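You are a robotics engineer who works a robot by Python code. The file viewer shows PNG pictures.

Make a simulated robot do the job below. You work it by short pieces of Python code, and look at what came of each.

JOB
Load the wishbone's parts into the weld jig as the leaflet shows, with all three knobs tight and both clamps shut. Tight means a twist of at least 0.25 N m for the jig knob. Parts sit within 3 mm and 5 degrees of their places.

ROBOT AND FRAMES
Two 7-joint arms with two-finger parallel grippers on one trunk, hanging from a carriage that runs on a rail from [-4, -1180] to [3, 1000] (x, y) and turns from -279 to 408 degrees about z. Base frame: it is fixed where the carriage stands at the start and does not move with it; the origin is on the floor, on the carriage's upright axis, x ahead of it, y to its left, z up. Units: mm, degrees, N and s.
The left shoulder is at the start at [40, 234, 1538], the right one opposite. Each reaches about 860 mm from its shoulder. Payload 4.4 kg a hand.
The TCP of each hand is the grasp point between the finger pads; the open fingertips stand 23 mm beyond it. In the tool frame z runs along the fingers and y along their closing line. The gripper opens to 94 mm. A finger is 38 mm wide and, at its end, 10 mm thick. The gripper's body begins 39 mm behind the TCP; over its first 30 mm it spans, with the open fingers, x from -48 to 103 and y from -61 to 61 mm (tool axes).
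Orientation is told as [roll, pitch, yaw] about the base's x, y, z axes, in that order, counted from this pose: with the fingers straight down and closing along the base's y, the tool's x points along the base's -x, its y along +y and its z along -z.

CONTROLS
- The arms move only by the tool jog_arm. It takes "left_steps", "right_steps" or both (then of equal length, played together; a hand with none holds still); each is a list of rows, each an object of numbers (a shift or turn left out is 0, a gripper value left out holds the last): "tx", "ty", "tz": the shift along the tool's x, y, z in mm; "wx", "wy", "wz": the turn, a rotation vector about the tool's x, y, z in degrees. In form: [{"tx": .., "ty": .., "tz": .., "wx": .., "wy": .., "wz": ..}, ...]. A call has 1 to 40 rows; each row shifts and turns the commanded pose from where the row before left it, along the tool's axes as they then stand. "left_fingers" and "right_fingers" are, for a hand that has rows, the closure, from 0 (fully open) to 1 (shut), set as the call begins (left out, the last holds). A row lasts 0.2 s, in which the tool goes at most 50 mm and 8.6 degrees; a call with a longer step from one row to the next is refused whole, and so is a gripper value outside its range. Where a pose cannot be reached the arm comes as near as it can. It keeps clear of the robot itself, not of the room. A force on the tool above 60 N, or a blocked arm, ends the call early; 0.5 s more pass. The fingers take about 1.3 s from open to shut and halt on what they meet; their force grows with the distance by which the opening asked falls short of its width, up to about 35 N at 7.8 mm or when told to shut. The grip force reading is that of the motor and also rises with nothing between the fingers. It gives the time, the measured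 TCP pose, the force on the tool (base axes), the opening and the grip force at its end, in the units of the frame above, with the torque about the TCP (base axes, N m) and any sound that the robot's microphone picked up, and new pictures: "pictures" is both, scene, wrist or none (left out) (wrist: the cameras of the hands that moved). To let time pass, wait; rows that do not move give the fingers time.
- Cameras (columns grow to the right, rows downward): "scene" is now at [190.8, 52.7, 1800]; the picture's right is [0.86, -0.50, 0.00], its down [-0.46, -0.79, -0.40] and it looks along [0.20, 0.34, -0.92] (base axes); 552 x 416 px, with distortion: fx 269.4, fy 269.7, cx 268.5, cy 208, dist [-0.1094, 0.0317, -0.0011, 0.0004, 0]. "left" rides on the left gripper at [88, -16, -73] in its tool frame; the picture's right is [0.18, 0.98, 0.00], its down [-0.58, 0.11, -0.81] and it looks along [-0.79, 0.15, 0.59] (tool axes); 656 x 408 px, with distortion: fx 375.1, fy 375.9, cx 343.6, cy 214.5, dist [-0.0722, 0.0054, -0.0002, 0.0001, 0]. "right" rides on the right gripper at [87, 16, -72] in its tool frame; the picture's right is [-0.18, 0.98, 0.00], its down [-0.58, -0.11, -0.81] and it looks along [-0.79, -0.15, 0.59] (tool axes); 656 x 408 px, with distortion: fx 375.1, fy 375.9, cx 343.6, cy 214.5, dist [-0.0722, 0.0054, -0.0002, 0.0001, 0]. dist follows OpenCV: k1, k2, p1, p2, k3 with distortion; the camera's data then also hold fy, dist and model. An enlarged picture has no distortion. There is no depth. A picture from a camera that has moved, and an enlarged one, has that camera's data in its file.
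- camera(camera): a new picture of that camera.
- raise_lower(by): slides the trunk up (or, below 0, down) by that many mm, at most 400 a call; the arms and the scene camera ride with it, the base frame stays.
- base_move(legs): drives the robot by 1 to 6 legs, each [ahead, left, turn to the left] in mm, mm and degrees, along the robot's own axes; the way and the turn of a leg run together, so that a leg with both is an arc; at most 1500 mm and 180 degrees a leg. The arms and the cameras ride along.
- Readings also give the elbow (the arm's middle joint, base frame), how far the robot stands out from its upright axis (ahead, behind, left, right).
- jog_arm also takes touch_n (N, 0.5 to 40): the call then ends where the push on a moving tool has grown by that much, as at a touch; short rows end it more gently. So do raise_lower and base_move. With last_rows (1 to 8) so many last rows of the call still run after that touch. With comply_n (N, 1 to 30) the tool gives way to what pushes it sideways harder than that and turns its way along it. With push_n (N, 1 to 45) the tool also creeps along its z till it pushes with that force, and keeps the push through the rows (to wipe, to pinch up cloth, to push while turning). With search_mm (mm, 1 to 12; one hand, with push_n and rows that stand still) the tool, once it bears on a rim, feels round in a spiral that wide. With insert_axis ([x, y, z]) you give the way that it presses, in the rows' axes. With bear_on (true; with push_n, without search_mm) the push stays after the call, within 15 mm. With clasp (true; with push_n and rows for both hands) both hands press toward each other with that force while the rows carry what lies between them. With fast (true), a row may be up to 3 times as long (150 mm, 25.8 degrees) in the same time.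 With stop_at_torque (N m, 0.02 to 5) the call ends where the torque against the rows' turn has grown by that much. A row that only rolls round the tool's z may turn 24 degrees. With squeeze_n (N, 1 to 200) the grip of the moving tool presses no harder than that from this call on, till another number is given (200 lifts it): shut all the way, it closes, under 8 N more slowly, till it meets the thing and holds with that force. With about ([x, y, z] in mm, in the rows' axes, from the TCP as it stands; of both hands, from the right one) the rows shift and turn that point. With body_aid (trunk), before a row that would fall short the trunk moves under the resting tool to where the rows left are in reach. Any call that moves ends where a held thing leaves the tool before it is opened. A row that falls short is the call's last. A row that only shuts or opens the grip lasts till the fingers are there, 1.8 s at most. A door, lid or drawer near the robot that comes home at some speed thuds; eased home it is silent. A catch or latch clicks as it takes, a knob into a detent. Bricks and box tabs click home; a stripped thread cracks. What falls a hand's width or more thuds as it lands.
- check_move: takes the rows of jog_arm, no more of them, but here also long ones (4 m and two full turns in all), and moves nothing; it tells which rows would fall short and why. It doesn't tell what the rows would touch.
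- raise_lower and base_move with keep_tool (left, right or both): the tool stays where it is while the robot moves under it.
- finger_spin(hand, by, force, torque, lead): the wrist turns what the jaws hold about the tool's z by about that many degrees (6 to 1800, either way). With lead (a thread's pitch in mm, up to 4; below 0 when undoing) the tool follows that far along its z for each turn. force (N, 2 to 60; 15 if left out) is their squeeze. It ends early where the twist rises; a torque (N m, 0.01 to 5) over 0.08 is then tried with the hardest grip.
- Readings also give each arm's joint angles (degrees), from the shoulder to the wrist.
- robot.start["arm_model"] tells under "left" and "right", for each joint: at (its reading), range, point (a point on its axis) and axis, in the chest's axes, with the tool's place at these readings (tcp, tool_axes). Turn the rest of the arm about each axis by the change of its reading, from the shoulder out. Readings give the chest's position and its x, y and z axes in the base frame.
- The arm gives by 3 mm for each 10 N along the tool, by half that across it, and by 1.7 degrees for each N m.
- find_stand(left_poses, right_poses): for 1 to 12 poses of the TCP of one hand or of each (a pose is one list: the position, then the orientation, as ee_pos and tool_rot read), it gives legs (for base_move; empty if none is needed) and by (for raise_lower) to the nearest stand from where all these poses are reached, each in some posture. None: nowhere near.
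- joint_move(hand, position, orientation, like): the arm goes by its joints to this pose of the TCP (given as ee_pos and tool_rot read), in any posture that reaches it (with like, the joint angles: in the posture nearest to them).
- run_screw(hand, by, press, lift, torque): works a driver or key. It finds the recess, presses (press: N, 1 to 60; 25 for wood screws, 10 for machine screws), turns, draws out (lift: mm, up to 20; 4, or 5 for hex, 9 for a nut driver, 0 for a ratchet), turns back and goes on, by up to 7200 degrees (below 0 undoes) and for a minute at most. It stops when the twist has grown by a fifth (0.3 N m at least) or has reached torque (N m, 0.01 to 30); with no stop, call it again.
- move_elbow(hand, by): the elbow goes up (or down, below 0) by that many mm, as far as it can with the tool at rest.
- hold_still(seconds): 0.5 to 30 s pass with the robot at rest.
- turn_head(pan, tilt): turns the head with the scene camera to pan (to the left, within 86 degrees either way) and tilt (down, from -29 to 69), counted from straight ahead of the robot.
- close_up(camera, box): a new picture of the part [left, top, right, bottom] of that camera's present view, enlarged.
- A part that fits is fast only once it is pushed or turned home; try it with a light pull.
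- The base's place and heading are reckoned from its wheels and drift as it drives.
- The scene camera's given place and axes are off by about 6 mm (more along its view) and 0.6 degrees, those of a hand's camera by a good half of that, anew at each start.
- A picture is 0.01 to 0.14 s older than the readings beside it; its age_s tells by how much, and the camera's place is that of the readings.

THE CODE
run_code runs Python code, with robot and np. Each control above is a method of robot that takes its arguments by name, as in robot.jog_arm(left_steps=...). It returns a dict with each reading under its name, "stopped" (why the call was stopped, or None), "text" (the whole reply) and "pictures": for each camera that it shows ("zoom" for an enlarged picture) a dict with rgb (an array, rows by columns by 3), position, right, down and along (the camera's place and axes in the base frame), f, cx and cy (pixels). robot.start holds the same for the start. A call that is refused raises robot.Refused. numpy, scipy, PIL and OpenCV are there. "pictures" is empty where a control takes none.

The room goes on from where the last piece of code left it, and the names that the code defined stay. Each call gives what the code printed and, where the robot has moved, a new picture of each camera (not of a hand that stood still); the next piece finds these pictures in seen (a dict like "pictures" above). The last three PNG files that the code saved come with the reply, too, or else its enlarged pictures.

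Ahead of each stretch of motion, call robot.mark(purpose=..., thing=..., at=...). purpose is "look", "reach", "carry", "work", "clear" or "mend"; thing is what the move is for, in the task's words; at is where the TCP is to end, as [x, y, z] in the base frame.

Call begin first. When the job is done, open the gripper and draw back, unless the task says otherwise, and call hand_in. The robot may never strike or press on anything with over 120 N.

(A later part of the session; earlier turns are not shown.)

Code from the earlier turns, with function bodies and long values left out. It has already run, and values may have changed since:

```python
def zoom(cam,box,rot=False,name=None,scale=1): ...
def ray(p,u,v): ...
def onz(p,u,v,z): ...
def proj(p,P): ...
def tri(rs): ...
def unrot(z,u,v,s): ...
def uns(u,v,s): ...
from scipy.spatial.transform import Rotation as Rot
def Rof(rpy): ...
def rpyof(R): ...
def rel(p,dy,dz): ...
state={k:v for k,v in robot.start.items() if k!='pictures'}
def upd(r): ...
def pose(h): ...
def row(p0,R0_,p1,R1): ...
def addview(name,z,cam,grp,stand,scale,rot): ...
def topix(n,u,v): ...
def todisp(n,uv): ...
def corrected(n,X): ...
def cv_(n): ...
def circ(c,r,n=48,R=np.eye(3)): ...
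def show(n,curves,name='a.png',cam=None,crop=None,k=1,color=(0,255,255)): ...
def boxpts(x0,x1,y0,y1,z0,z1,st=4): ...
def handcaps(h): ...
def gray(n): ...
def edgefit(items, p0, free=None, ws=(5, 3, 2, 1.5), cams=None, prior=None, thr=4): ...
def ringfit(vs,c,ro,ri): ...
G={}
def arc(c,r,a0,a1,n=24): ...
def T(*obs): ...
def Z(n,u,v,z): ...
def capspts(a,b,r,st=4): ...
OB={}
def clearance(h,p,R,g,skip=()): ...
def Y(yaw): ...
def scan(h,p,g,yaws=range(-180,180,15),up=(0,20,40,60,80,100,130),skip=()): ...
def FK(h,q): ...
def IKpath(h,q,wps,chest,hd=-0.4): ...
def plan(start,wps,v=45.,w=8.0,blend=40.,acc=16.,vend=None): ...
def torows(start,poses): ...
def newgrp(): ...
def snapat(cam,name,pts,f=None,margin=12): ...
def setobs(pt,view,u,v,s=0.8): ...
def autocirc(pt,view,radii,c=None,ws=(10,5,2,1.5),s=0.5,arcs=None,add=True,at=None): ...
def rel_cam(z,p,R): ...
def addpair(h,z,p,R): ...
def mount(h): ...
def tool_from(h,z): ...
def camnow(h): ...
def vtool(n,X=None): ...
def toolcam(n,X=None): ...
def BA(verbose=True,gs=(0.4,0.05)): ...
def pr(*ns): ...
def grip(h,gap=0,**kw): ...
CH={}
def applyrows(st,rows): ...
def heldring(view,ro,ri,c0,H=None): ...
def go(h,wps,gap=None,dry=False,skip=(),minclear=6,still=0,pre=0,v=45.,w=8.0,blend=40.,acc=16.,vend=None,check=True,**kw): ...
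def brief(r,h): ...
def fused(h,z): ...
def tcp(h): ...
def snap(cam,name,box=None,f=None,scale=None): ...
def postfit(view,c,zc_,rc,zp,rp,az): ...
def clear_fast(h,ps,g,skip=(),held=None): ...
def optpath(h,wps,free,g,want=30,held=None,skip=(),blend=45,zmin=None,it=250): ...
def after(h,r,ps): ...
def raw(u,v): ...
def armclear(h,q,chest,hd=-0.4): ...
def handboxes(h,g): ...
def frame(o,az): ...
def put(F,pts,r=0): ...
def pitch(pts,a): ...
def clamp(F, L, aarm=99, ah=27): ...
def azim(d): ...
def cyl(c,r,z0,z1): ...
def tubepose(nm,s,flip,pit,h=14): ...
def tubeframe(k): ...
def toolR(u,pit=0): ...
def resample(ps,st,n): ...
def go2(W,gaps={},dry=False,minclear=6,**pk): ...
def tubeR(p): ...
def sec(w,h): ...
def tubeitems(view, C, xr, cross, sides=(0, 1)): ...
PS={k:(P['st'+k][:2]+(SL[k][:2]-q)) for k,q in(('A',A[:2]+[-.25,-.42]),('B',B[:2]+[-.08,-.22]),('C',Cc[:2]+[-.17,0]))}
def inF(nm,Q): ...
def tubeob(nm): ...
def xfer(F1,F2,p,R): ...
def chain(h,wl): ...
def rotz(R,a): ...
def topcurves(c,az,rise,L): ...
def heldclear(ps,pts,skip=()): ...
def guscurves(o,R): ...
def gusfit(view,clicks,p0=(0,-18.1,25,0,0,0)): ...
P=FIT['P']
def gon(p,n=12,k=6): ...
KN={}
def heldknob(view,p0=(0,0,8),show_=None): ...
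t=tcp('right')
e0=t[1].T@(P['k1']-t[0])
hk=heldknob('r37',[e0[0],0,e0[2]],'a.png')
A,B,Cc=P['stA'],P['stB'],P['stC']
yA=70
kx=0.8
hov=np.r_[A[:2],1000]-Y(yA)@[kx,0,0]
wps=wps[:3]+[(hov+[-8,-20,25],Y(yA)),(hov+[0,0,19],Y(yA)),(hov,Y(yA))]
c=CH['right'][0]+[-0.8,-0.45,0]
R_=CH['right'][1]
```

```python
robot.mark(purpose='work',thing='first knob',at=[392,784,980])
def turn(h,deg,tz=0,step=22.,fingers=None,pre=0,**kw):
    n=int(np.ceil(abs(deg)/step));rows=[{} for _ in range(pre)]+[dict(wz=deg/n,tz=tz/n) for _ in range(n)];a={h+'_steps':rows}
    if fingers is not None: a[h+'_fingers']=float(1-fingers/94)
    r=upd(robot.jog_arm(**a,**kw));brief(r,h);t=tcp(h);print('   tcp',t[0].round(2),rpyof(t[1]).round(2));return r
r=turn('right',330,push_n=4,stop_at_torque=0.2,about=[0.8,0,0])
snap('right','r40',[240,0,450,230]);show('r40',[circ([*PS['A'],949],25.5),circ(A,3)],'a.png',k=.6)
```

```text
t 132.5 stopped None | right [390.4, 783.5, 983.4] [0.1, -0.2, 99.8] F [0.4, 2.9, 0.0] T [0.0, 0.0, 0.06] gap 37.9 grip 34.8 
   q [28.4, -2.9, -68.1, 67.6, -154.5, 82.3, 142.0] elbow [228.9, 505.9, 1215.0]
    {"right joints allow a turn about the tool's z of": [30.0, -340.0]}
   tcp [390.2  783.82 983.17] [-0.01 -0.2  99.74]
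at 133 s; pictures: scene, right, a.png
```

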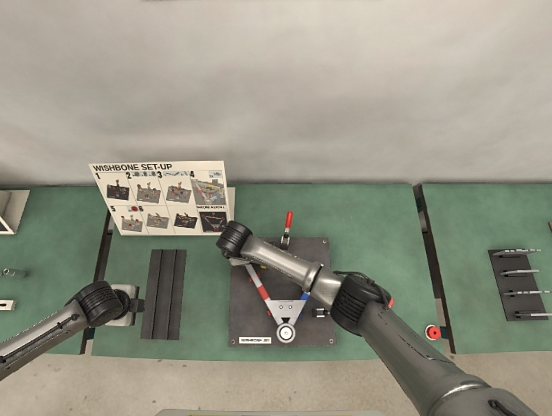

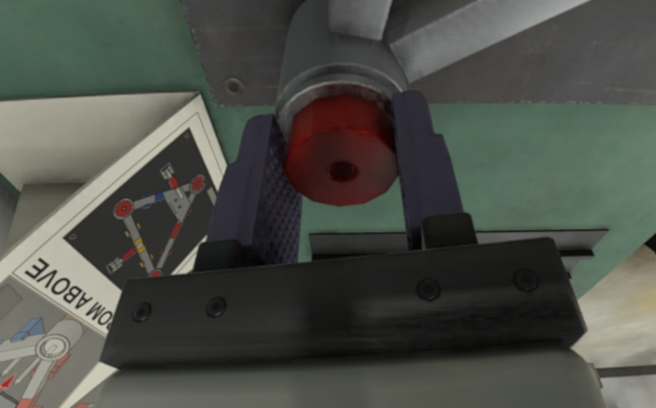

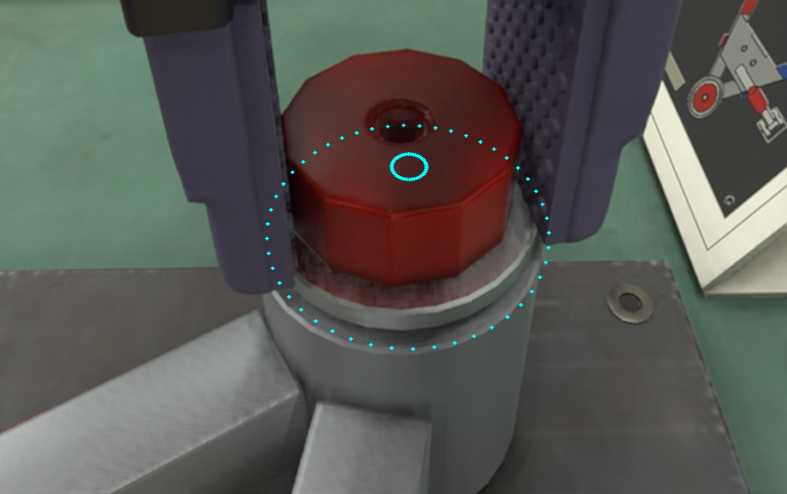

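```python
r=upd(robot.finger_spin(hand='right',by=1500,force=15,torque=0.45,lead=1.25));print(r['text'])
t=tcp('right');print(t[0].round(2),rpyof(t[1]).round(2))
snap('right','r41',[240,0,450,230]);show('r41',[circ([*PS['A'],949],25.5),circ(A,3)],'a.png',k=.6)
```

```text
t: 199.8
left_ee_pos: [229.2, 1058.4, 1059.4]
left_tool_rot: [0.0, 0.0, -90.2]
left_contact_force: [0.2, 0.2, -0.3]
left_mean force: [-0.12, 0.09, -0.05]
left_torque: [0.0, 0.01, 0.02]
left_finger_gap: 6.9
left_grasp_force: 0.1
left_joint angles: [-16.0, 66.4, -34.4, 123.7, 38.4, -67.0, -40.7]
left_elbow: [25.5, 1263.6, 1373.1]
right_ee_pos: [392.3, 783.6, 979.9]
right_tool_rot: [0.0, 0.5, -152.5]
right_contact_force: [-0.5, 1.5, 0.0]
right_mean force: [-0.21, -0.03, 0.29]
right_torque: [0.03, 0.06, -0.03]
right_finger_gap: 59.0
right_grasp_force: 0.0
right_joint angles: [44.7, -0.7, -95.7, 67.2, -132.5, 70.3, 50.0]
right_elbow: [299.6, 495.6, 1269.5]
trunk travel left (down, up): [-675.0, 95.0]
robot x, y, heading: [6.8, 699.0, -0.4]
stands out: [501.0, 94.0, 653.0, 292.0]
chest position: [2.0, 697.2, 1537.8]
chest axes: [[1.0, -0.0069, 0.0], [0.0069, 1.0, 0.0], [0.0, 0.0, 1.0]]
head pan, tilt: [0.0, 68.7]
fingers rolled: 785.0
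strokes: 7
stopped: the twist at the wrist rose to the torque asked for
[392.   783.39 980.51] [   0.02    0.49 -152.53]
at 200 s; pictures: scene, right, a.png
```

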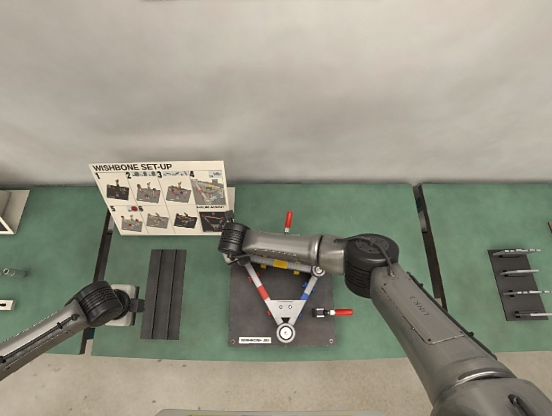

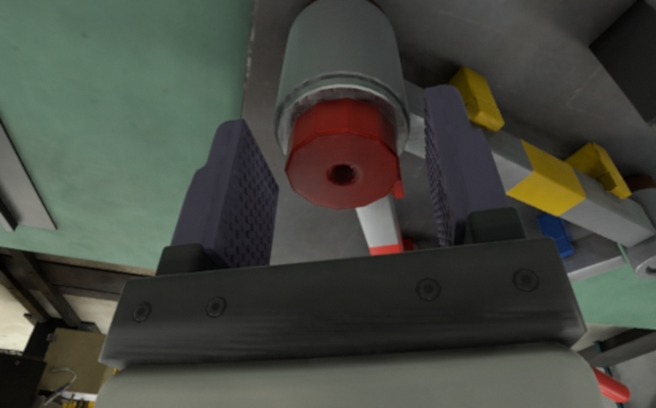

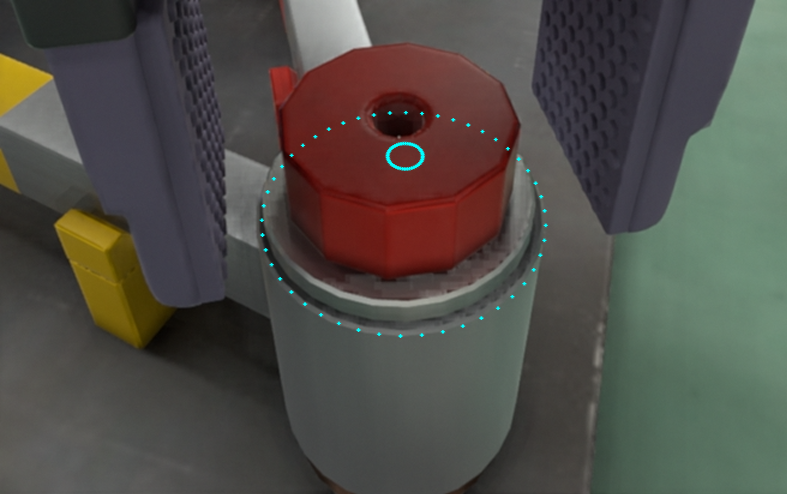

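```python
snap('right','r41b',[265,55,425,150],'a.png')
hk=heldknob('r41',[0,0,9]);t=vtool('r41');print('knob top',(t[0]+t[1]@hk[:3]).round(2))
g=G['slM'];print('sleeve height',P['slM'][2]-859.8)
```

```text
knob in hand [-1.37 -0.1   9.82  0.83  0.04 -1.41] 0.25 110
knob top [390.82 782.88 970.68]
sleeve height 59.302818910930455
at 200 s; pictures: a.png
```

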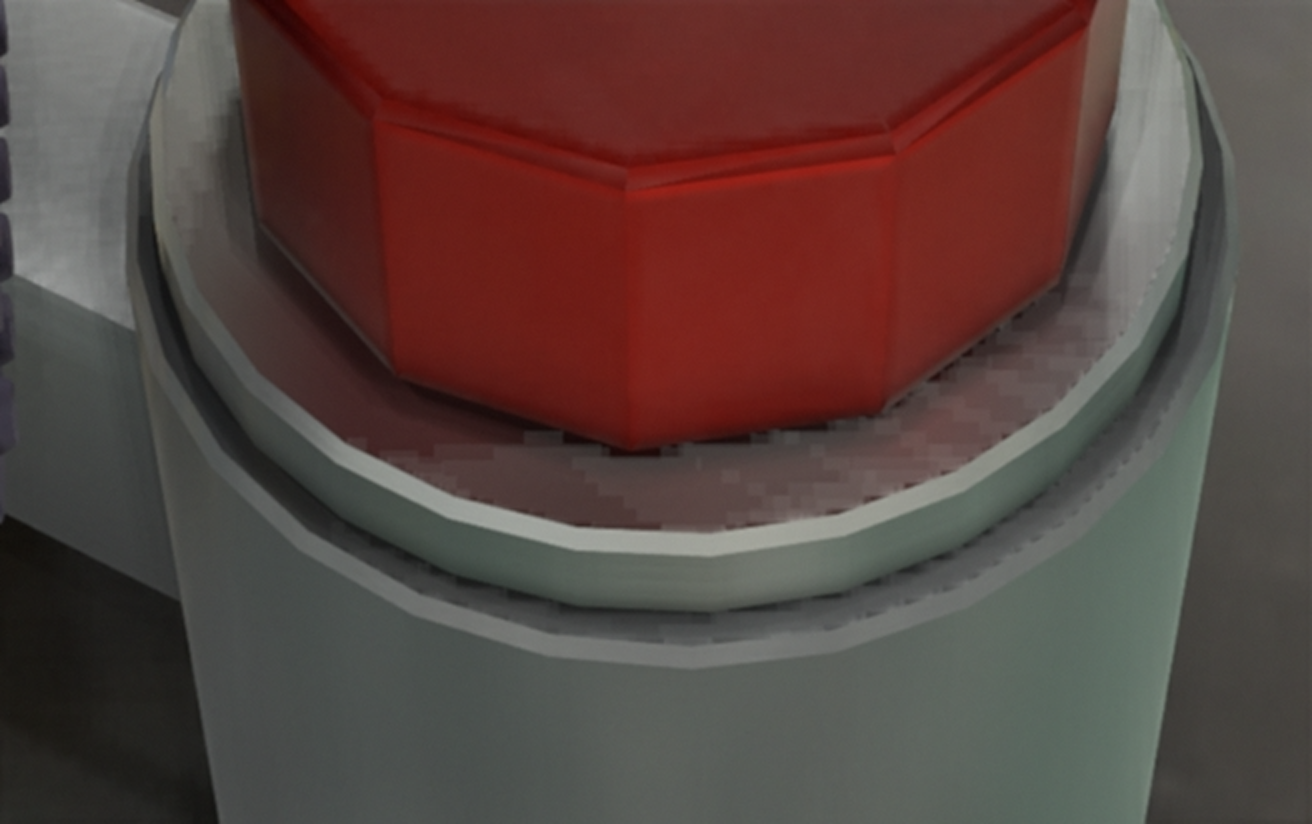

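```python
CH['right']=tcp('right')
OB['kA']=cyl(A,24,949,972)
OB['k']=np.concatenate([cyl(P[k],24,860,882) for k in('k2','k3')])
for nm,c,z in(('B',B,975),('C',Cc,966)):
    print(nm,' '.join('%d:%d'%(y,clearance('right',np.r_[c[:2],z],Y(y),50,skip=('slB_','slC_','tyel','tblu','tred','gus'))[0]) for y in range(-360,1,10)))
K2=np.r_[KN['k2'][:2]+[-.1,.3],890.];y2=-66.9
c=CH['right'][0];R_=CH['right'][1]
wps=[(c+[0,0,55],R_),((345,650,1045),Y(-135)),((320,470,1030),Y(-100)),(K2+[5,12,85],Y(y2)),(K2+[0,0,45],Y(y2))]
wps=optpath('right',wps,[1,2],60,want=30,blend=35)
yB=-35;hB=np.r_[B[:2],996]
nxt=[(K2,Y(y2)),(K2+[0,0,80],Y(y2)),(hB+[-10,-50,25],Y(yB)),(hB,Y(yB))]+[(hB+[0,0,-20],Y(yB-a)) for a in(0,90,180,270,180,90,0)]
chain('right',wps+nxt)
```

```text
B -360:4 -350:1 -340:3 -330:12 -320:27 -310:35 -300:35 -290:35 -280:34 -270:35 -260:34 -250:35 -240:36 -230:38 -220:39 -210:38 -200:39 -190:39 -180:36 -170:35 -160:34 -150:35 -140:32 -130:20 -120:15 -110:19 -100:31 -90:35 -80:34 -70:35 -60:36 -50:38 -40:39 -30:38 -20:31 -10:15 0:4
C -360:33 -350:31 -340:30 -330:31 -320:30 -310:30 -300:32 -290:30 -280:30 -270:30 -260:29 -250:12 -240:-4 -230:-13 -220:-3 -210:11 -200:28 -190:37 -180:33 -170:31 -160:30 -150:31 -140:30 -130:30 -120:32 -110:30 -100:30 -90:30 -80:30 -70:31 -60:33 -50:32 -40:33 -30:37 -20:37 -10:37 0:33
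[[392.0, 783.0, 1036.0], [346.0, 653.0, 1024.0], [310.0, 480.0, 1007.0], [249.0, 319.0, 975.0], [244.0, 307.0, 935.0]]
[ 5. 17. 30. 37. 38. 37. 37. 37. 30. 31. 33. 41. 50. 48. 40. 35. 34. 33. 32. 34. 42. 41. 39. 34. 29. 34. 45. 49. 51. 45. 42. 42. 40. 36. 31.]
every row is in reach
[ 392.  783. 1036.] [   0.    0. -153.] [  48.    2.  -94.   78. -131.   77.   54.] [ 320.  476. 1287.] (153, 'c1pad')
[ 346.  653. 1024.] [   0.    0. -135.] [  49.   22. -101.   99. -133.   73.   42.] [ 308.  348. 1300.] (124, 'c1pad')
[ 310.  480. 1007.] [   0.    0. -100.] [  55.   44. -115.  109. -137.   58.    5.] [ 266.  219. 1362.] (106, 'c2arm')
[249. 319. 975.] [  0.   0. -67.] [  59.   60. -131.  106. -145.   37.  -32.] [ 204.  148. 1412.] (150, 'c2h')
[244. 307. 935.] [  0.   0. -67.] [  54.   57. -131.   97. -147.   32.  -31.] [ 208.  161. 1388.] (139, 'c2h')
[244. 307. 890.] [  0.   0. -67.] [  48.   51. -129.   88. -147.   27.  -29.] [ 214.  185. 1354.] (111, 'c2h')
[244. 307. 970.] [  0.   0. -67.] [  58.   61. -132.  104. -146.   35.  -33.] [ 199.  146. 1413.] (155, 'c2h')
[ 333.  491. 1021.] [  0.   0. -35.] [  71.   36. -133.  109. -132.   49.  -50.] [ 331.  259. 1413.] (129, 'c2arm')
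[343. 541. 996.] [  0.   0. -35.] [  67.   28. -131.  102. -130.   49.  -48.] [ 347.  307. 1385.] (109, 'c2pad')
[343. 541. 976.] [  0.   0. -35.] [  65.   27. -131.   98. -130.   48.  -49.] [ 343.  314. 1373.] (101, 'c2arm')
[343. 541. 976.] [   0.    0. -125.] [  49.   34. -106.   98. -135.   61.   26.] [ 278.  275. 1315.] (105, 'c2pad')
[343. 541. 976.] [  0.   0. 145.] [  32.   35.  -83.   98. -142.   71.  103.] [ 213.  270. 1266.] (99, 'c2arm')
[343. 541. 976.] [ 0.  0. 55.] [  15.   30.  -58.   98. -151.   81.  178.] [ 142.  296. 1217.] (87, 'c2arm')
[343. 541. 976.] [  0.   0. 145.] [  32.   35.  -83.   98. -142.   71.  103.] [ 214.  270. 1266.] (99, 'c2arm')
[343. 541. 976.] [   0.    0. -125.] [  49.   34. -106.   98. -135.   61.   26.] [ 278.  275. 1316.] (105, 'c2pad')
[343. 541. 976.] [  0.   0. -35.] [  65.   27. -131.   98. -130.   48.  -49.] [ 343.  314. 1373.] (101, 'c2arm')
at 200 s; pictures: scene
```

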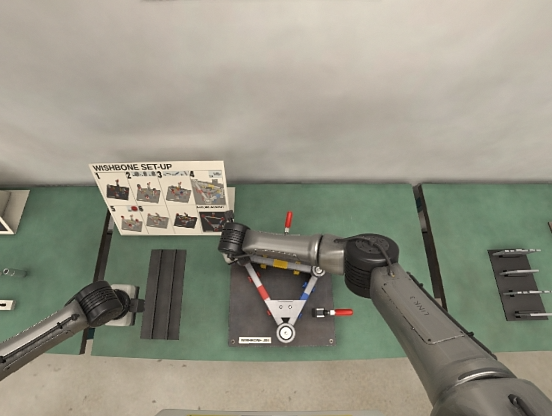

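```python
robot.mark(purpose='reach',thing='second knob',at=K2.round(0).tolist())
r=go('right',wps,vend=8,blend=35,acc=13,check=False,minclear=4)
snapat('right','r42',np.r_[circ(P['k2'],24),circ(P['k2']-[0,0,20],27)],margin=12)
def knobhere(view,k):
    it=[(view,lambda p,i=i:gon(p)[i]) for i in range(12)]
    p,e,n=edgefit(it,np.r_[KN[k][:2],881.8,KN[k][3],19.2],free=[0,1,3],ws=(16,8,4,2));print(k,p.round(2),round(e,2),n);return p
p=knobhere('r42','k2');show('r42',gon(p),'a.png',k=.5)
```

```text
18 rows; clearance (4.7, 'kA') ; unchecked
t 203.8 stopped None | right [246.4, 306.7, 933.3] [0.3, 0.0, -66.8] F [-0.1, 0.1, -0.4] T [-0.03, 0.0, 0.05] gap 59.0 grip 0.1 
   q [46.1, 59.2, -119.6, 97.1, -144.5, 34.5, -38.5] elbow [183.4, 151.1, 1376.9]
    {"right joints allow a turn about the tool's z of": [290.0, -160.0]}
   tcp [245.86 306.77 933.04] [  0.23   0.01 -66.84] minus cmd [ 1.71  0.06 -1.96] [ 0.1  -0.21  0.06]
k2 [244.57 307.54 881.8   -9.36  19.2 ] 0.46 62
at 204 s; pictures: scene, right, a.png
```

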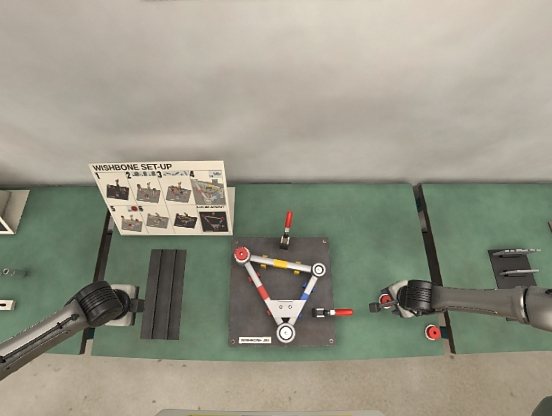

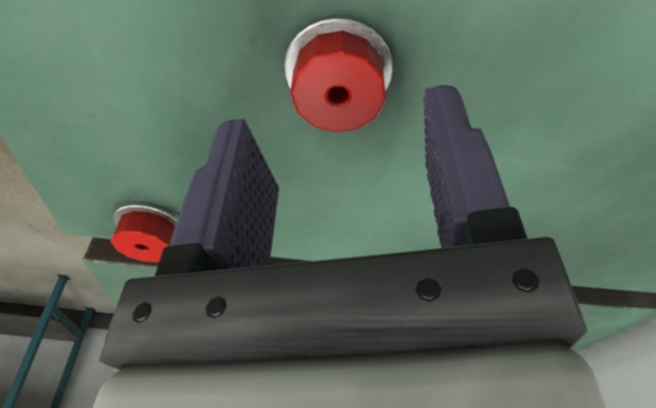

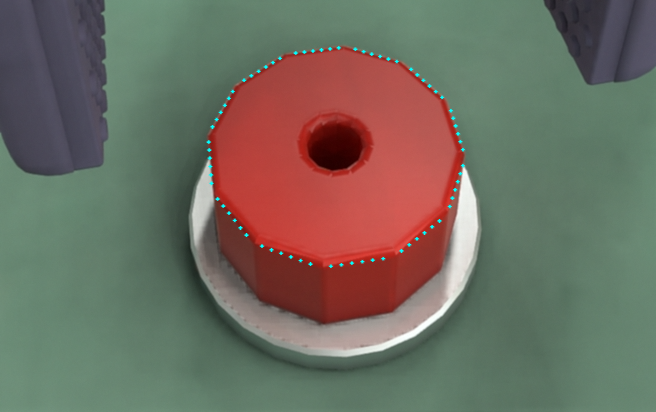

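```python
y2=-69
r=go('right',[(np.array([244.1,307.1,890.6]),Y(y2))],v=20,acc=10,vend=6,check=False,skip=('k',))
r=grip('right')
snap('right','r43',[240,50,450,230]);t=tcp('right');e0=t[1].T@(np.array([244.3,307.1,881.8])-t[0]);print('expected',e0.round(2))
hk=heldknob('r43',[e0[0],0,e0[2]],'b.png');kx=(hk[0]+0.7+e0[0])/2;kz=(hk[2]-.7+e0[2])/2;print(kx,kz)
assert 37<state['right_finger_gap']<39.5
OB['k']=cyl(P['k3'],24,860,882);yB=-22
hov=np.r_[B[:2],B[2]+6+22+kz]-Y(yB)@[kx,0,0];c=CH['right'][0]
wps=[(c+[0,0,60],Y(y2)),((335,420,1010),Y(-50)),(hov+[4,-25,25],Y(yB-6)),(hov+[0,0,19],Y(yB)),(hov,Y(yB))]
wps=optpath('right',wps,[1],39,want=25,held=[(-24,24,-24,24,8,30)],blend=30,it=120)
```

```text
5 rows; clearance (32.7, 'c2h') ; unchecked
t 205.1 stopped None | right [243.3, 307.4, 889.7] [0.2, 0.1, -68.7] F [0.2, 0.6, 0.8] T [-0.03, -0.01, -0.02] gap 59.0 grip 0.0 
   q [41.2, 54.0, -117.9, 88.0, -144.4, 30.4, -36.6] elbow [187.4, 175.9, 1345.5]
    {"right joints allow a turn about the tool's z of": [290.0, -160.0]}
   tcp [243.64 307.89 889.87] [  0.24   0.07 -68.69] minus cmd [-0.46  0.79 -0.73] [ 0.15 -0.2   0.31]
t 206.3 stopped None | right [243.2, 307.5, 889.7] [0.2, 0.0, -68.7] F [-0.1, -0.2, -0.4] T [-0.01, -0.01, 0.0] gap 38.3 grip 34.4 
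   q [41.2, 54.0, -117.9, 88.1, -144.5, 30.5, -36.5] elbow [187.4, 175.9, 1345.5]
    {'left_mean force': [-0.27, -0.01, -0.06], 'right_mean force': [-0.14, 0.09, 0.2], "right joints allow a turn about the tool's z of": [290.0, -160.0]}
expected [-1.11  0.35  8.06]
knob in hand [-2.13 -0.01 10.28 -1.4   0.04  0.16] 0.38 119
-1.2672328730500517 8.817976462974848
[[244.0, 307.0, 950.0], [313.0, 432.0, 993.0], [346.0, 517.0, 1020.0], [342.0, 542.0, 1014.0], [342.0, 542.0, 995.0]]
[34. 32. 33. 32. 29. 26. 27. 32. 33. 27. 25. 26. 28. 30. 32. 34. 29. 29. 30. 27. 19.  6.]
at 206 s; pictures: scene, right, b.png
```

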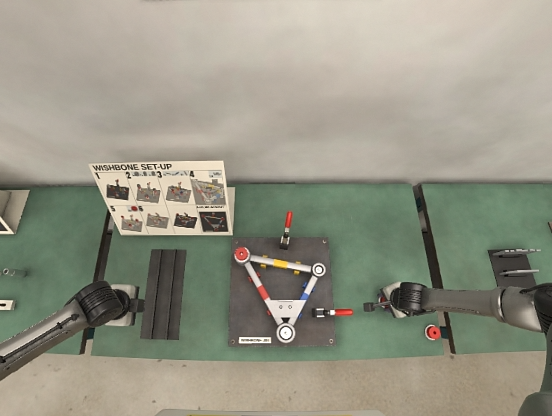

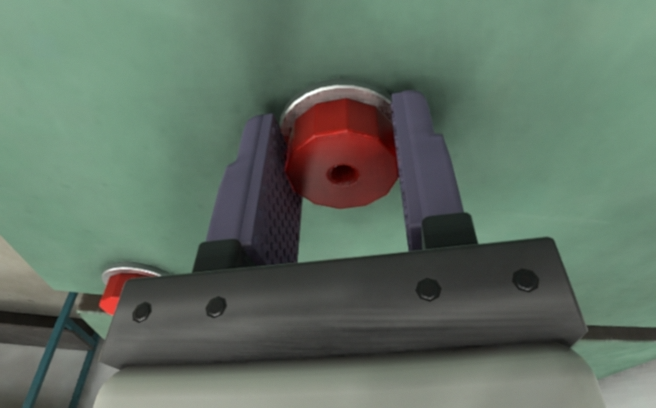

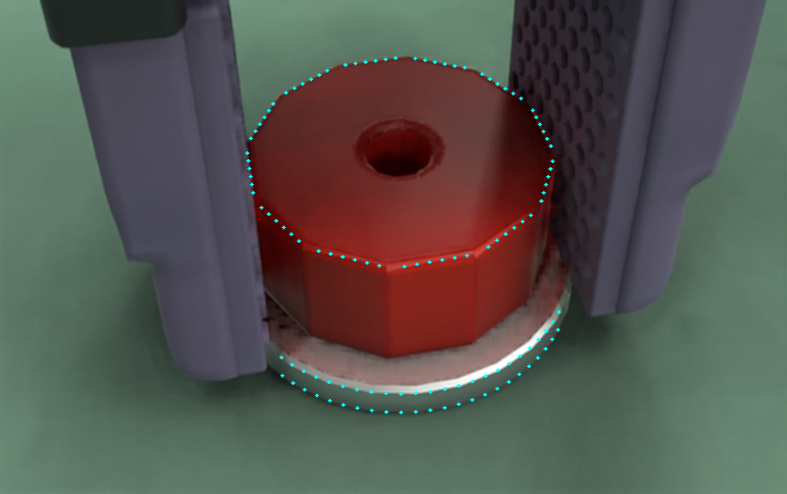

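```python
robot.mark(purpose='carry',thing='second knob',at=[343,541,980])
r=go('right',wps,v=42,acc=12,vend=5,blend=30)
snap('right','r44',[240,0,450,230])
def sleevefit(view,k,z,ro,ri,yaw):
    az=180+yaw-8;c=np.r_[PS[k],z]
    it=[(view,lambda p:arc([p[0],p[1],z-.8],ro,az-70,az+70)),(view,lambda p:arc([p[0],p[1],z],ri,az-40,az+40))]
    p,e,n=edgefit(it,c[:2],ws=(7,4,2),thr=1.5);print('sleeve seen at',p.round(2),'model',c.round(2),round(e,2),n);return p-c[:2],[f(p) for _,f in it]
d,cs=sleevefit('r44','B',944.6,21,15,yB);show('r44',cs,'a.png',k=.6)
t=vtool('r44');print('knob axis',(t[0]+t[1]@[kx,0,30]).round(2),'stud',(B[:2]+d).round(2),'cmd',CH['right'][0].round(2))
```

```text
15 rows; clearance (21.8, 'slB_') ; every row is in reach
t 209.6 stopped None | right [341.7, 543.8, 995.7] [-0.1, -0.1, -22.2] F [-0.5, 0.0, -1.1] T [0.0, -0.02, -0.03] gap 38.3 grip 34.3 
   q [61.6, 31.1, -122.6, 101.9, -131.5, 54.5, -66.0] elbow [326.1, 288.3, 1362.8]
    {"right joints allow a turn about the tool's z of": [290.0, -120.0]}
   tcp [341.33 543.05 995.84] [ -0.11  -0.11 -22.19] minus cmd [-0.6   1.11  0.46] [-0.15 -0.06 -0.19]
sleeve seen at [343.51 541.71] model [343.36 540.94 944.6 ] 0.61 47
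knob axis [342.53 542.5  965.84] stud [343.25 542.24] cmd [341.54 542.67 995.67]
at 210 s; pictures: scene, right, a.png
```

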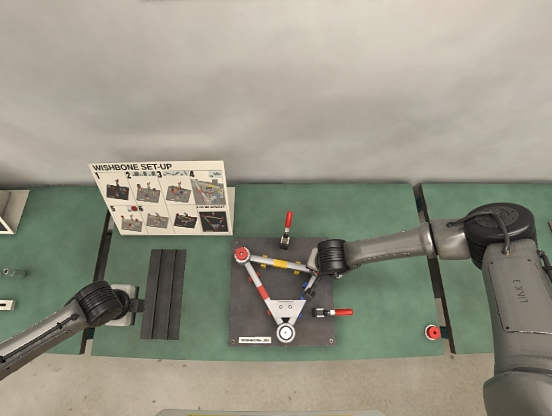

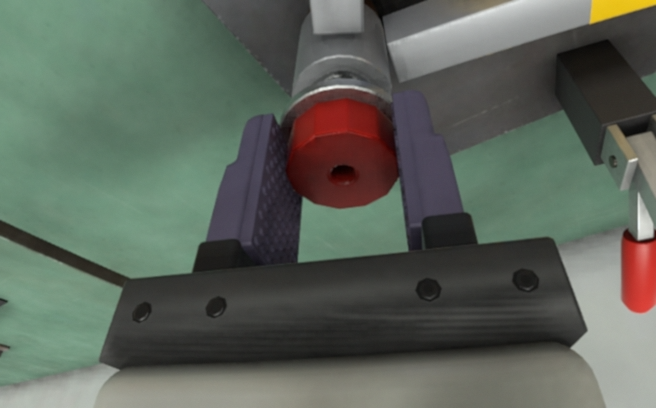

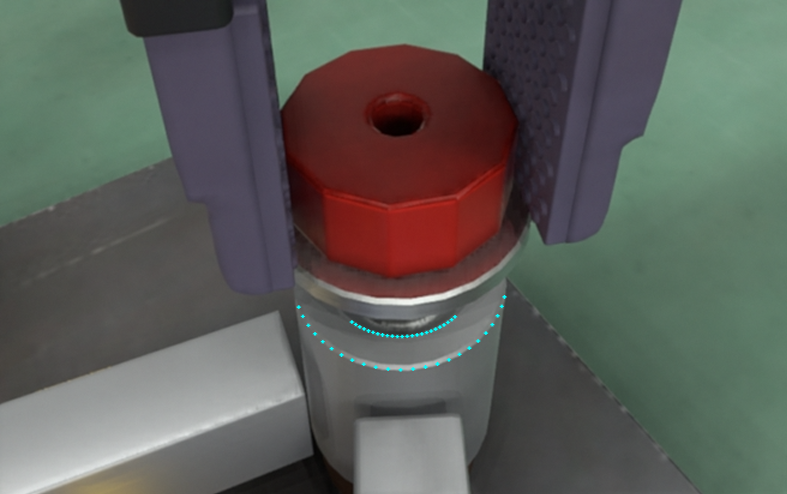

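```python
c=CH['right'][0]+[0.7,-0.4,0];R_=CH['right'][1]
r=go('right',[(c+[0,0,-1.5],R_),((c[0],c[1],974),R_)],v=2.5,acc=2,blend=.5,touch_n=4,check=False,minclear=3)
z0=tcp('right')[0][2];assert r['stopped'] and 977.5<z0<982.5
robot.mark(purpose='work',thing='second knob',at=[343,541,976])
r=turn('right',270,push_n=4,stop_at_torque=0.2,about=[kx,0,0])
snap('right','r45',[240,0,450,230]);show('r45',[circ([*PS['B'],944.6],20.5),circ(B,3)],'a.png',k=.6)
```

```text
10 rows; clearance (7.0, 'slB_') ; unchecked
t 211.2 stopped stopped in row 6 (right hand): the force on the tool changed by as much as was asked; the commanded pose now l | right [342.1, 541.6, 988.7] [-0.1, -0.1, -22.2] F [-0.5, -0.3, -0.6] T [-0.01, 0.01, -0.02] gap 38.3 grip 34.3 
   q [60.9, 30.7, -122.6, 100.4, -131.6, 53.7, -66.5] elbow [325.8, 288.7, 1357.5]
    {"right joints allow a turn about the tool's z of": [290.0, -120.0]}
   tcp [341.85 542.13 988.58] [ -0.06  -0.12 -22.21] minus cmd [-0.39 -0.14 -0.  ] [-0.04 -0.06 -0.13]
Traceback (most recent call last):
  File "code96", line 3, in <module>
    z0=tcp('right')[0][2];assert r['stopped'] and 977.5<z0<982.5
                                 ^^^^^^^^^^^^^^^^^^^^^^^^^^^^^^^
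AssertionError
at 211 s; pictures: scene, right
```

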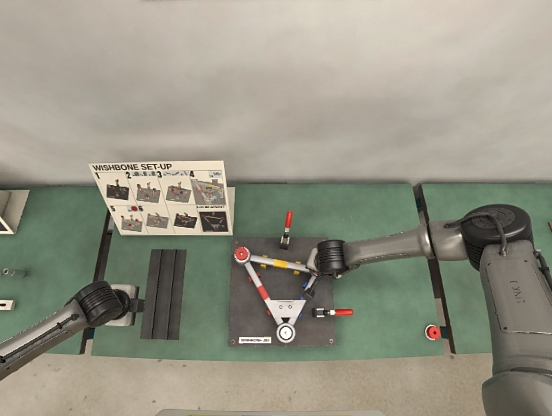

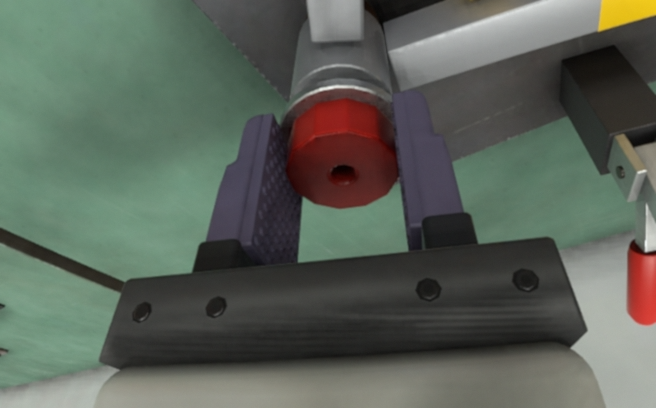

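```python
snap('right','r45',[240,0,450,230]);d,cs=sleevefit('r45','B',944.6,21,15,yB)
t=vtool('r45');print('knob axis',(t[0]+t[1]@[kx,0,30]).round(2),'stud',(B[:2]+d).round(2),'stud in tool',(t[1].T@(np.r_[B[:2]+d,B[2]]-t[0])).round(2))
snap('right','r45b',[240,50,450,230]);hk=heldknob('r45b',[-2,0,10])
show('r45',cs,'a.png',k=.8)
t=vtool('r39');print('knob 1 case: stud in tool',(t[1].T@(A-t[0])).round(2))
```

```text
sleeve seen at [344.18 540.48] model [343.36 540.94 944.6 ] 0.23 32
knob axis [343.07 541.6  958.58] stud [343.92 541.01] stud in tool [-2.27 -0.23 30.03]
knob in hand [-1.97 -0.01  9.92  0.03 -0.3   1.28] 0.51 117
knob 1 case: stud in tool [ 0.51 -1.04 21.45]
at 211 s; pictures: a.png
```

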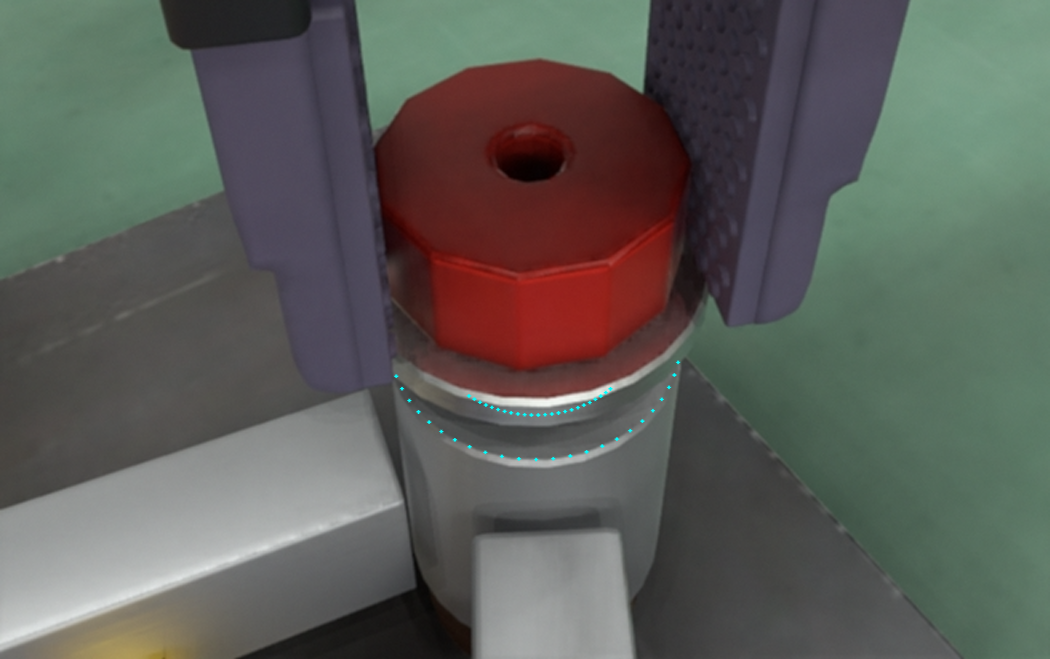

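```python
robot.mark(purpose='carry',thing='second knob',at=[342,542,980])
r=upd(robot.jog_arm(right_steps=[{}],push_n=6,search_mm=3));brief(r,'right');print([l for l in r['text'].split('\n') if 'search' in l or 'sank' in l or 'touch' in l])
t=tcp('right');print(t[0].round(2),rpyof(t[1]).round(2))
snap('right','r46',[240,0,450,230]);show('r46',[],'a.png',k=.6)
```

```text
t 218.2 stopped stopped in row 1 (right hand): it sank and bears again, or is held from two sides; the commanded pose is now t | right [341.2, 542.7, 978.9] [0.0, -0.2, -22.7] F [2.1, 2.4, -2.0] T [-0.07, -0.04, 0.04] gap 38.3 grip 35.0 
   q [59.7, 30.4, -122.2, 99.1, -132.2, 53.2, -66.4] elbow [321.8, 292.5, 1352.4]
    {'left_mean force': [0.01, -0.01, 0.11], 'right_mean force': [-0.94, -0.61, 3.9], "right joints allow a turn about the tool's z of": [290.0, -120.0], 'the right tool went since the first touch': [-0.1, 0.0, 0.0]}
['the right tool went since the first touch: [-0.1, 0.0, 0.0]', 'stopped in row 1 (right hand): it sank and bears again, or is held from two sides; the commanded pose is now the measured one']
[341.94 542.46 979.81] [  0.02  -0.14 -22.66]
at 218 s; pictures: scene, right, a.png
```

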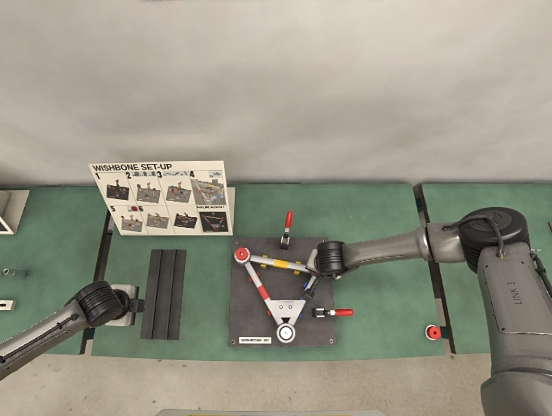

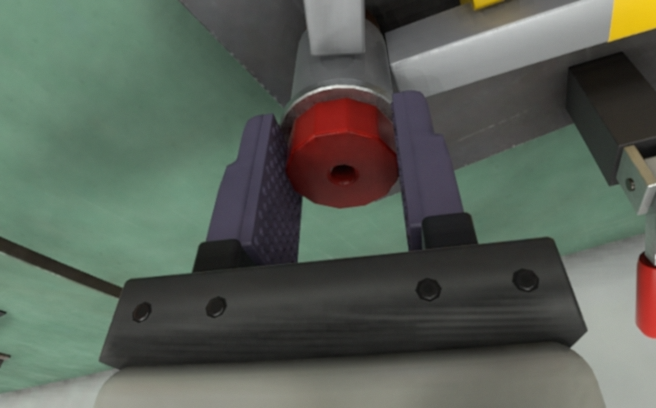

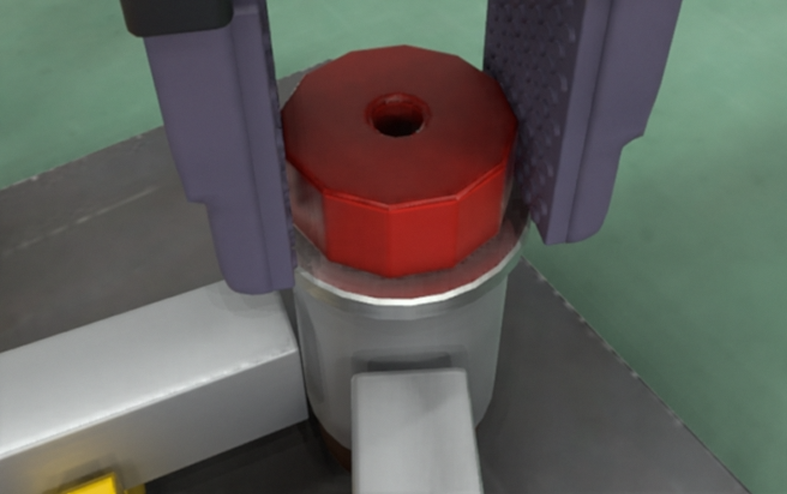

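```python
kx=-1.4
robot.mark(purpose='work',thing='second knob',at=[343,541,976])
r=turn('right',270,push_n=4,stop_at_torque=0.2,about=[kx,0,0])
snap('right','r47',[240,0,450,230]);show('r47',[],'a.png',k=.5)
```

```text
t 221.5 stopped None | right [342.2, 540.8, 979.0] [-0.1, -0.2, 67.3] F [4.9, 3.7, 1.2] T [-0.12, 0.14, 0.0] gap 38.3 grip 35.1 
   q [6.2, 24.8, -44.5, 98.9, -158.0, 85.7, 156.4] elbow [102.0, 322.0, 1193.1]
    {"right joints allow a turn about the tool's z of": [20.0, -360.0]}
   tcp [341.97 539.87 978.72] [-0.07 -0.14 67.31]
at 222 s; pictures: scene, right, a.png
```

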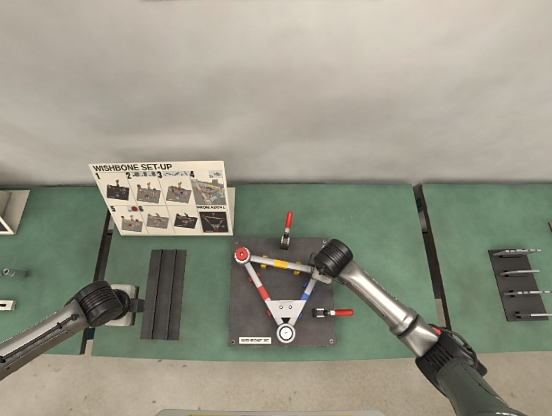

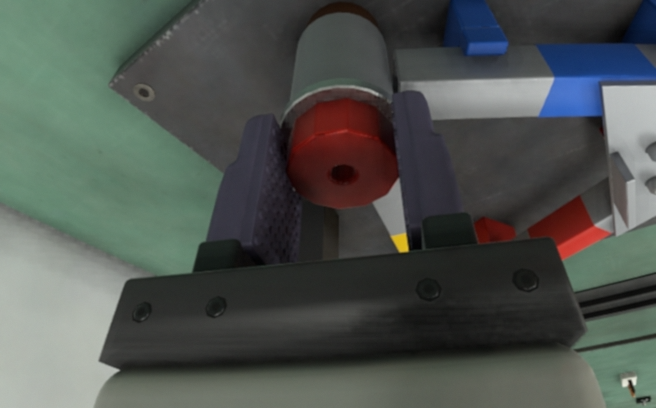

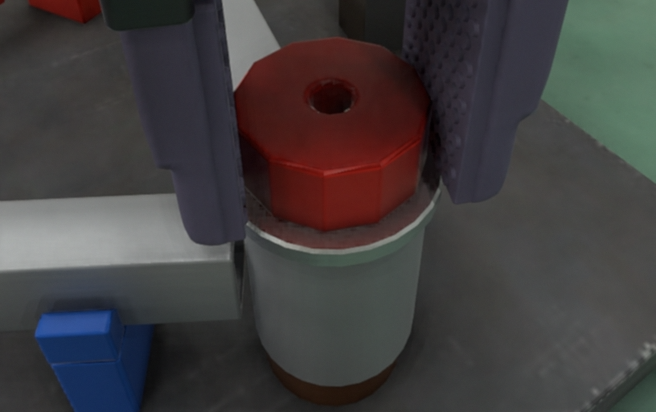

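```python
def back(h,deg,shift=(0,0,0),gap=48):
    R=tcp(h)[1];s=R.T@np.array(shift,float);n=int(np.ceil((deg-8)/23.5))
    rows=[{},dict(tx=s[0],ty=s[1],tz=s[2],wz=-8.)]+[dict(wz=-(deg-8)/n) for _ in range(n)]
    r=upd(robot.jog_arm(**{h+'_steps':rows,h+'_fingers':1-gap/94}));brief(r,h);t=tcp(h);print('   tcp',t[0].round(2),rpyof(t[1]).round(2));return r
r=back('right',270,(1.25,1.85,0))
snap('right','r48',[240,50,450,230]);hk=heldknob('r48',[-.5,0,10],'a.png')
```

```text
t 226.0 stopped None | right [341.4, 541.3, 977.4] [-0.1, 0.1, -22.7] F [-0.3, 0.1, 0.0] T [0.02, -0.03, -0.05] gap 48.0 grip 0.0 
   q [56.5, 31.7, -117.7, 98.5, -132.8, 55.5, -69.6] elbow [309.7, 286.3, 1341.4]
    {"right joints allow a turn about the tool's z of": [290.0, -120.0]}
   tcp [342.32 541.1  977.14] [ -0.08   0.04 -22.69]
knob in hand [-1.37  0.67  8.62  0.17  0.07  1.41] 0.44 110
at 226 s; pictures: scene, right, a.png
```

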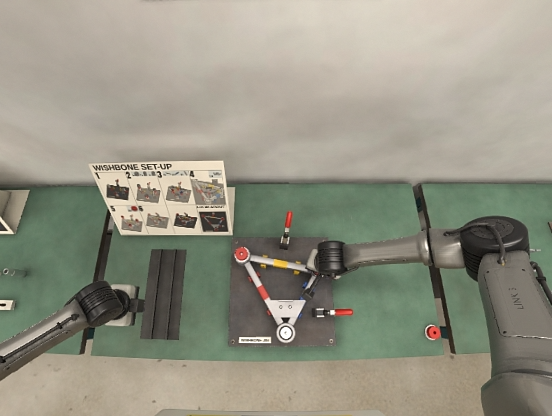

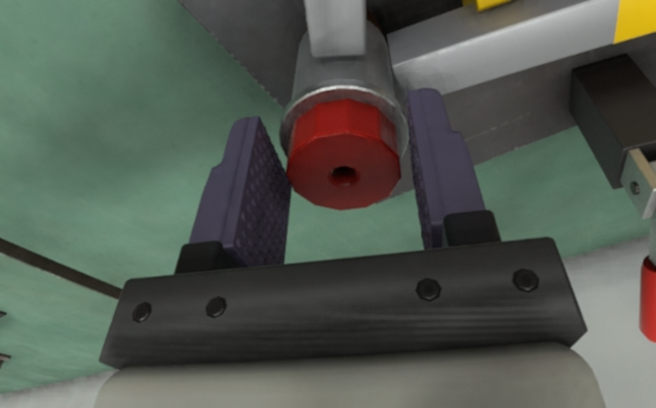

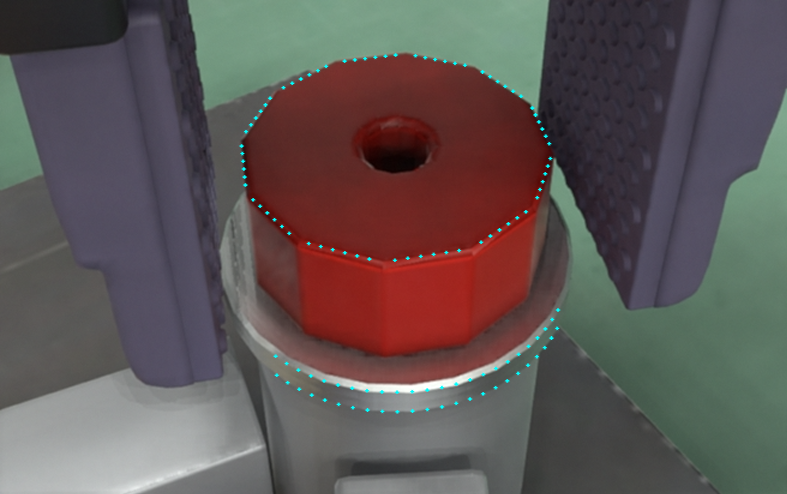

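```python
def stroke(h,deg,off=(0,0),step=23.,sq=15,tq=0.13,push=3):
    n=int(np.ceil((deg-8)/step));rows=[{},dict(ty=float(off[1]),wz=8.)]+[dict(wz=(deg-8)/n) for _ in range(n)]
    y0=rpyof(tcp(h)[1])[2]
    r=upd(robot.jog_arm(**{h+'_steps':rows,h+'_fingers':1.},squeeze_n=sq,stop_at_torque=tq,push_n=push,about=[float(off[0]),0,0]));brief(r,h);t=tcp(h)
    print('   tcp',t[0].round(2),rpyof(t[1]).round(2),'turned',round((y0-rpyof(t[1])[2])%360,1));return r
r=stroke('right',270,(-0.7,0.6))
```

```text
t 230.6 stopped None | right [342.2, 540.9, 976.8] [0.0, 0.0, 66.9] F [-1.8, 1.2, 3.0] T [0.02, -0.04, 0.06] gap 38.5 grip 13.9 
   q [4.0, 22.0, -40.4, 98.3, -160.6, 86.9, 153.2] elbow [87.4, 337.7, 1186.7]
    {"right joints allow a turn about the tool's z of": [20.0, -360.0]}
   tcp [341.85 540.87 977.15] [ 0.03 -0.   66.92] turned 270.4
at 231 s; pictures: scene, right
```

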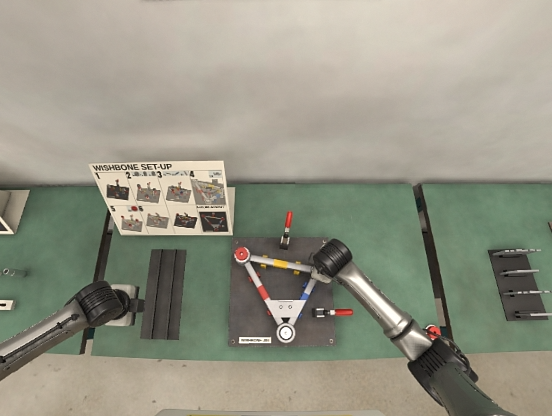

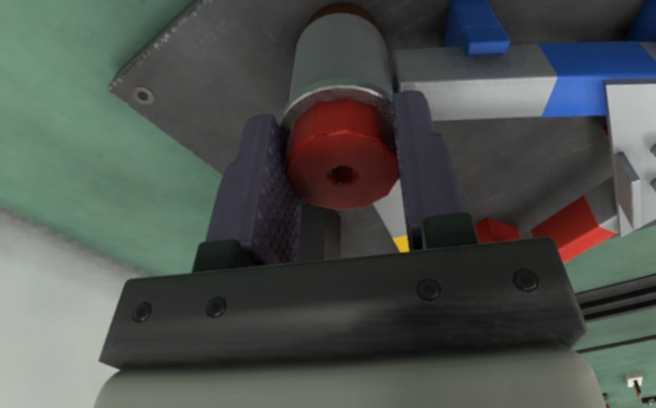

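```python
def centre(h,name):
    snap(h,name,[240,50,450,230]);hk=heldknob(name,[-.5,0,9.5]);return hk
for i in range(2):
    r=back('right',270,(0.4,0.5,1.1))
    hk=centre('right','r49_%d'%i);off=np.clip([hk[0]+0.7,hk[1]],-1.5,1.5);assert hk[2]>7.3
    r=stroke('right',270,off)
    if r['stopped']: break
```

```text
t 234.4 stopped None | right [343.9, 540.3, 976.8] [0.0, -0.1, -22.6] F [-0.2, -1.0, -1.0] T [-0.01, 0.0, -0.02] gap 48.4 grip 0.0 
   q [53.8, 32.8, -113.8, 98.3, -133.7, 57.2, -72.0] elbow [296.9, 281.6, 1333.9]
    {"right joints allow a turn about the tool's z of": [290.0, -120.0]}
   tcp [343.32 540.32 976.96] [  0.08  -0.11 -22.54]
knob in hand [-0.65  0.71 10.11 -0.11 -0.2   0.09] 0.31 116
t 239.2 stopped None | right [343.4, 541.3, 975.5] [-0.1, 0.2, 67.1] F [0.6, 0.9, 2.2] T [-0.09, -0.04, 0.03] gap 38.3 grip 13.4 
   q [2.4, 19.8, -37.3, 97.9, -162.9, 87.8, 150.2] elbow [79.1, 350.4, 1182.8]
    {"right joints allow a turn about the tool's z of": [20.0, -360.0]}
   tcp [342.61 541.43 976.12] [-0.07  0.19 67.11] turned 270.4
t 242.8 stopped None | right [343.1, 541.0, 975.8] [-0.1, -0.1, -22.5] F [-0.2, -0.1, -0.7] T [0.02, 0.01, -0.02] gap 48.2 grip 0.0 
   q [53.1, 33.0, -112.8, 98.2, -133.9, 57.8, -72.7] elbow [294.5, 281.9, 1329.3]
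    {"right joints allow a turn about the tool's z of": [290.0, -120.0]}
   tcp [343.07 541.69 976.45] [ -0.04  -0.13 -22.49]
knob in hand [-0.81  0.36  9.75  1.17  0.11  1.54] 0.46 112
t 247.6 stopped None | right [343.1, 541.5, 975.6] [0.1, 0.0, 67.3] F [-2.8, 0.9, 1.6] T [0.04, -0.08, 0.15] gap 38.3 grip 13.8 
   q [1.9, 19.2, -36.2, 97.9, -163.3, 87.9, 149.1] elbow [78.3, 357.4, 1178.8]
    {"right joints allow a turn about the tool's z of": [20.0, -360.0]}
   tcp [342.59 541.78 975.51] [ 0.12 -0.   67.27] turned 270.2
at 248 s; pictures: scene, 438_zoom.png, 445_zoom.png
```

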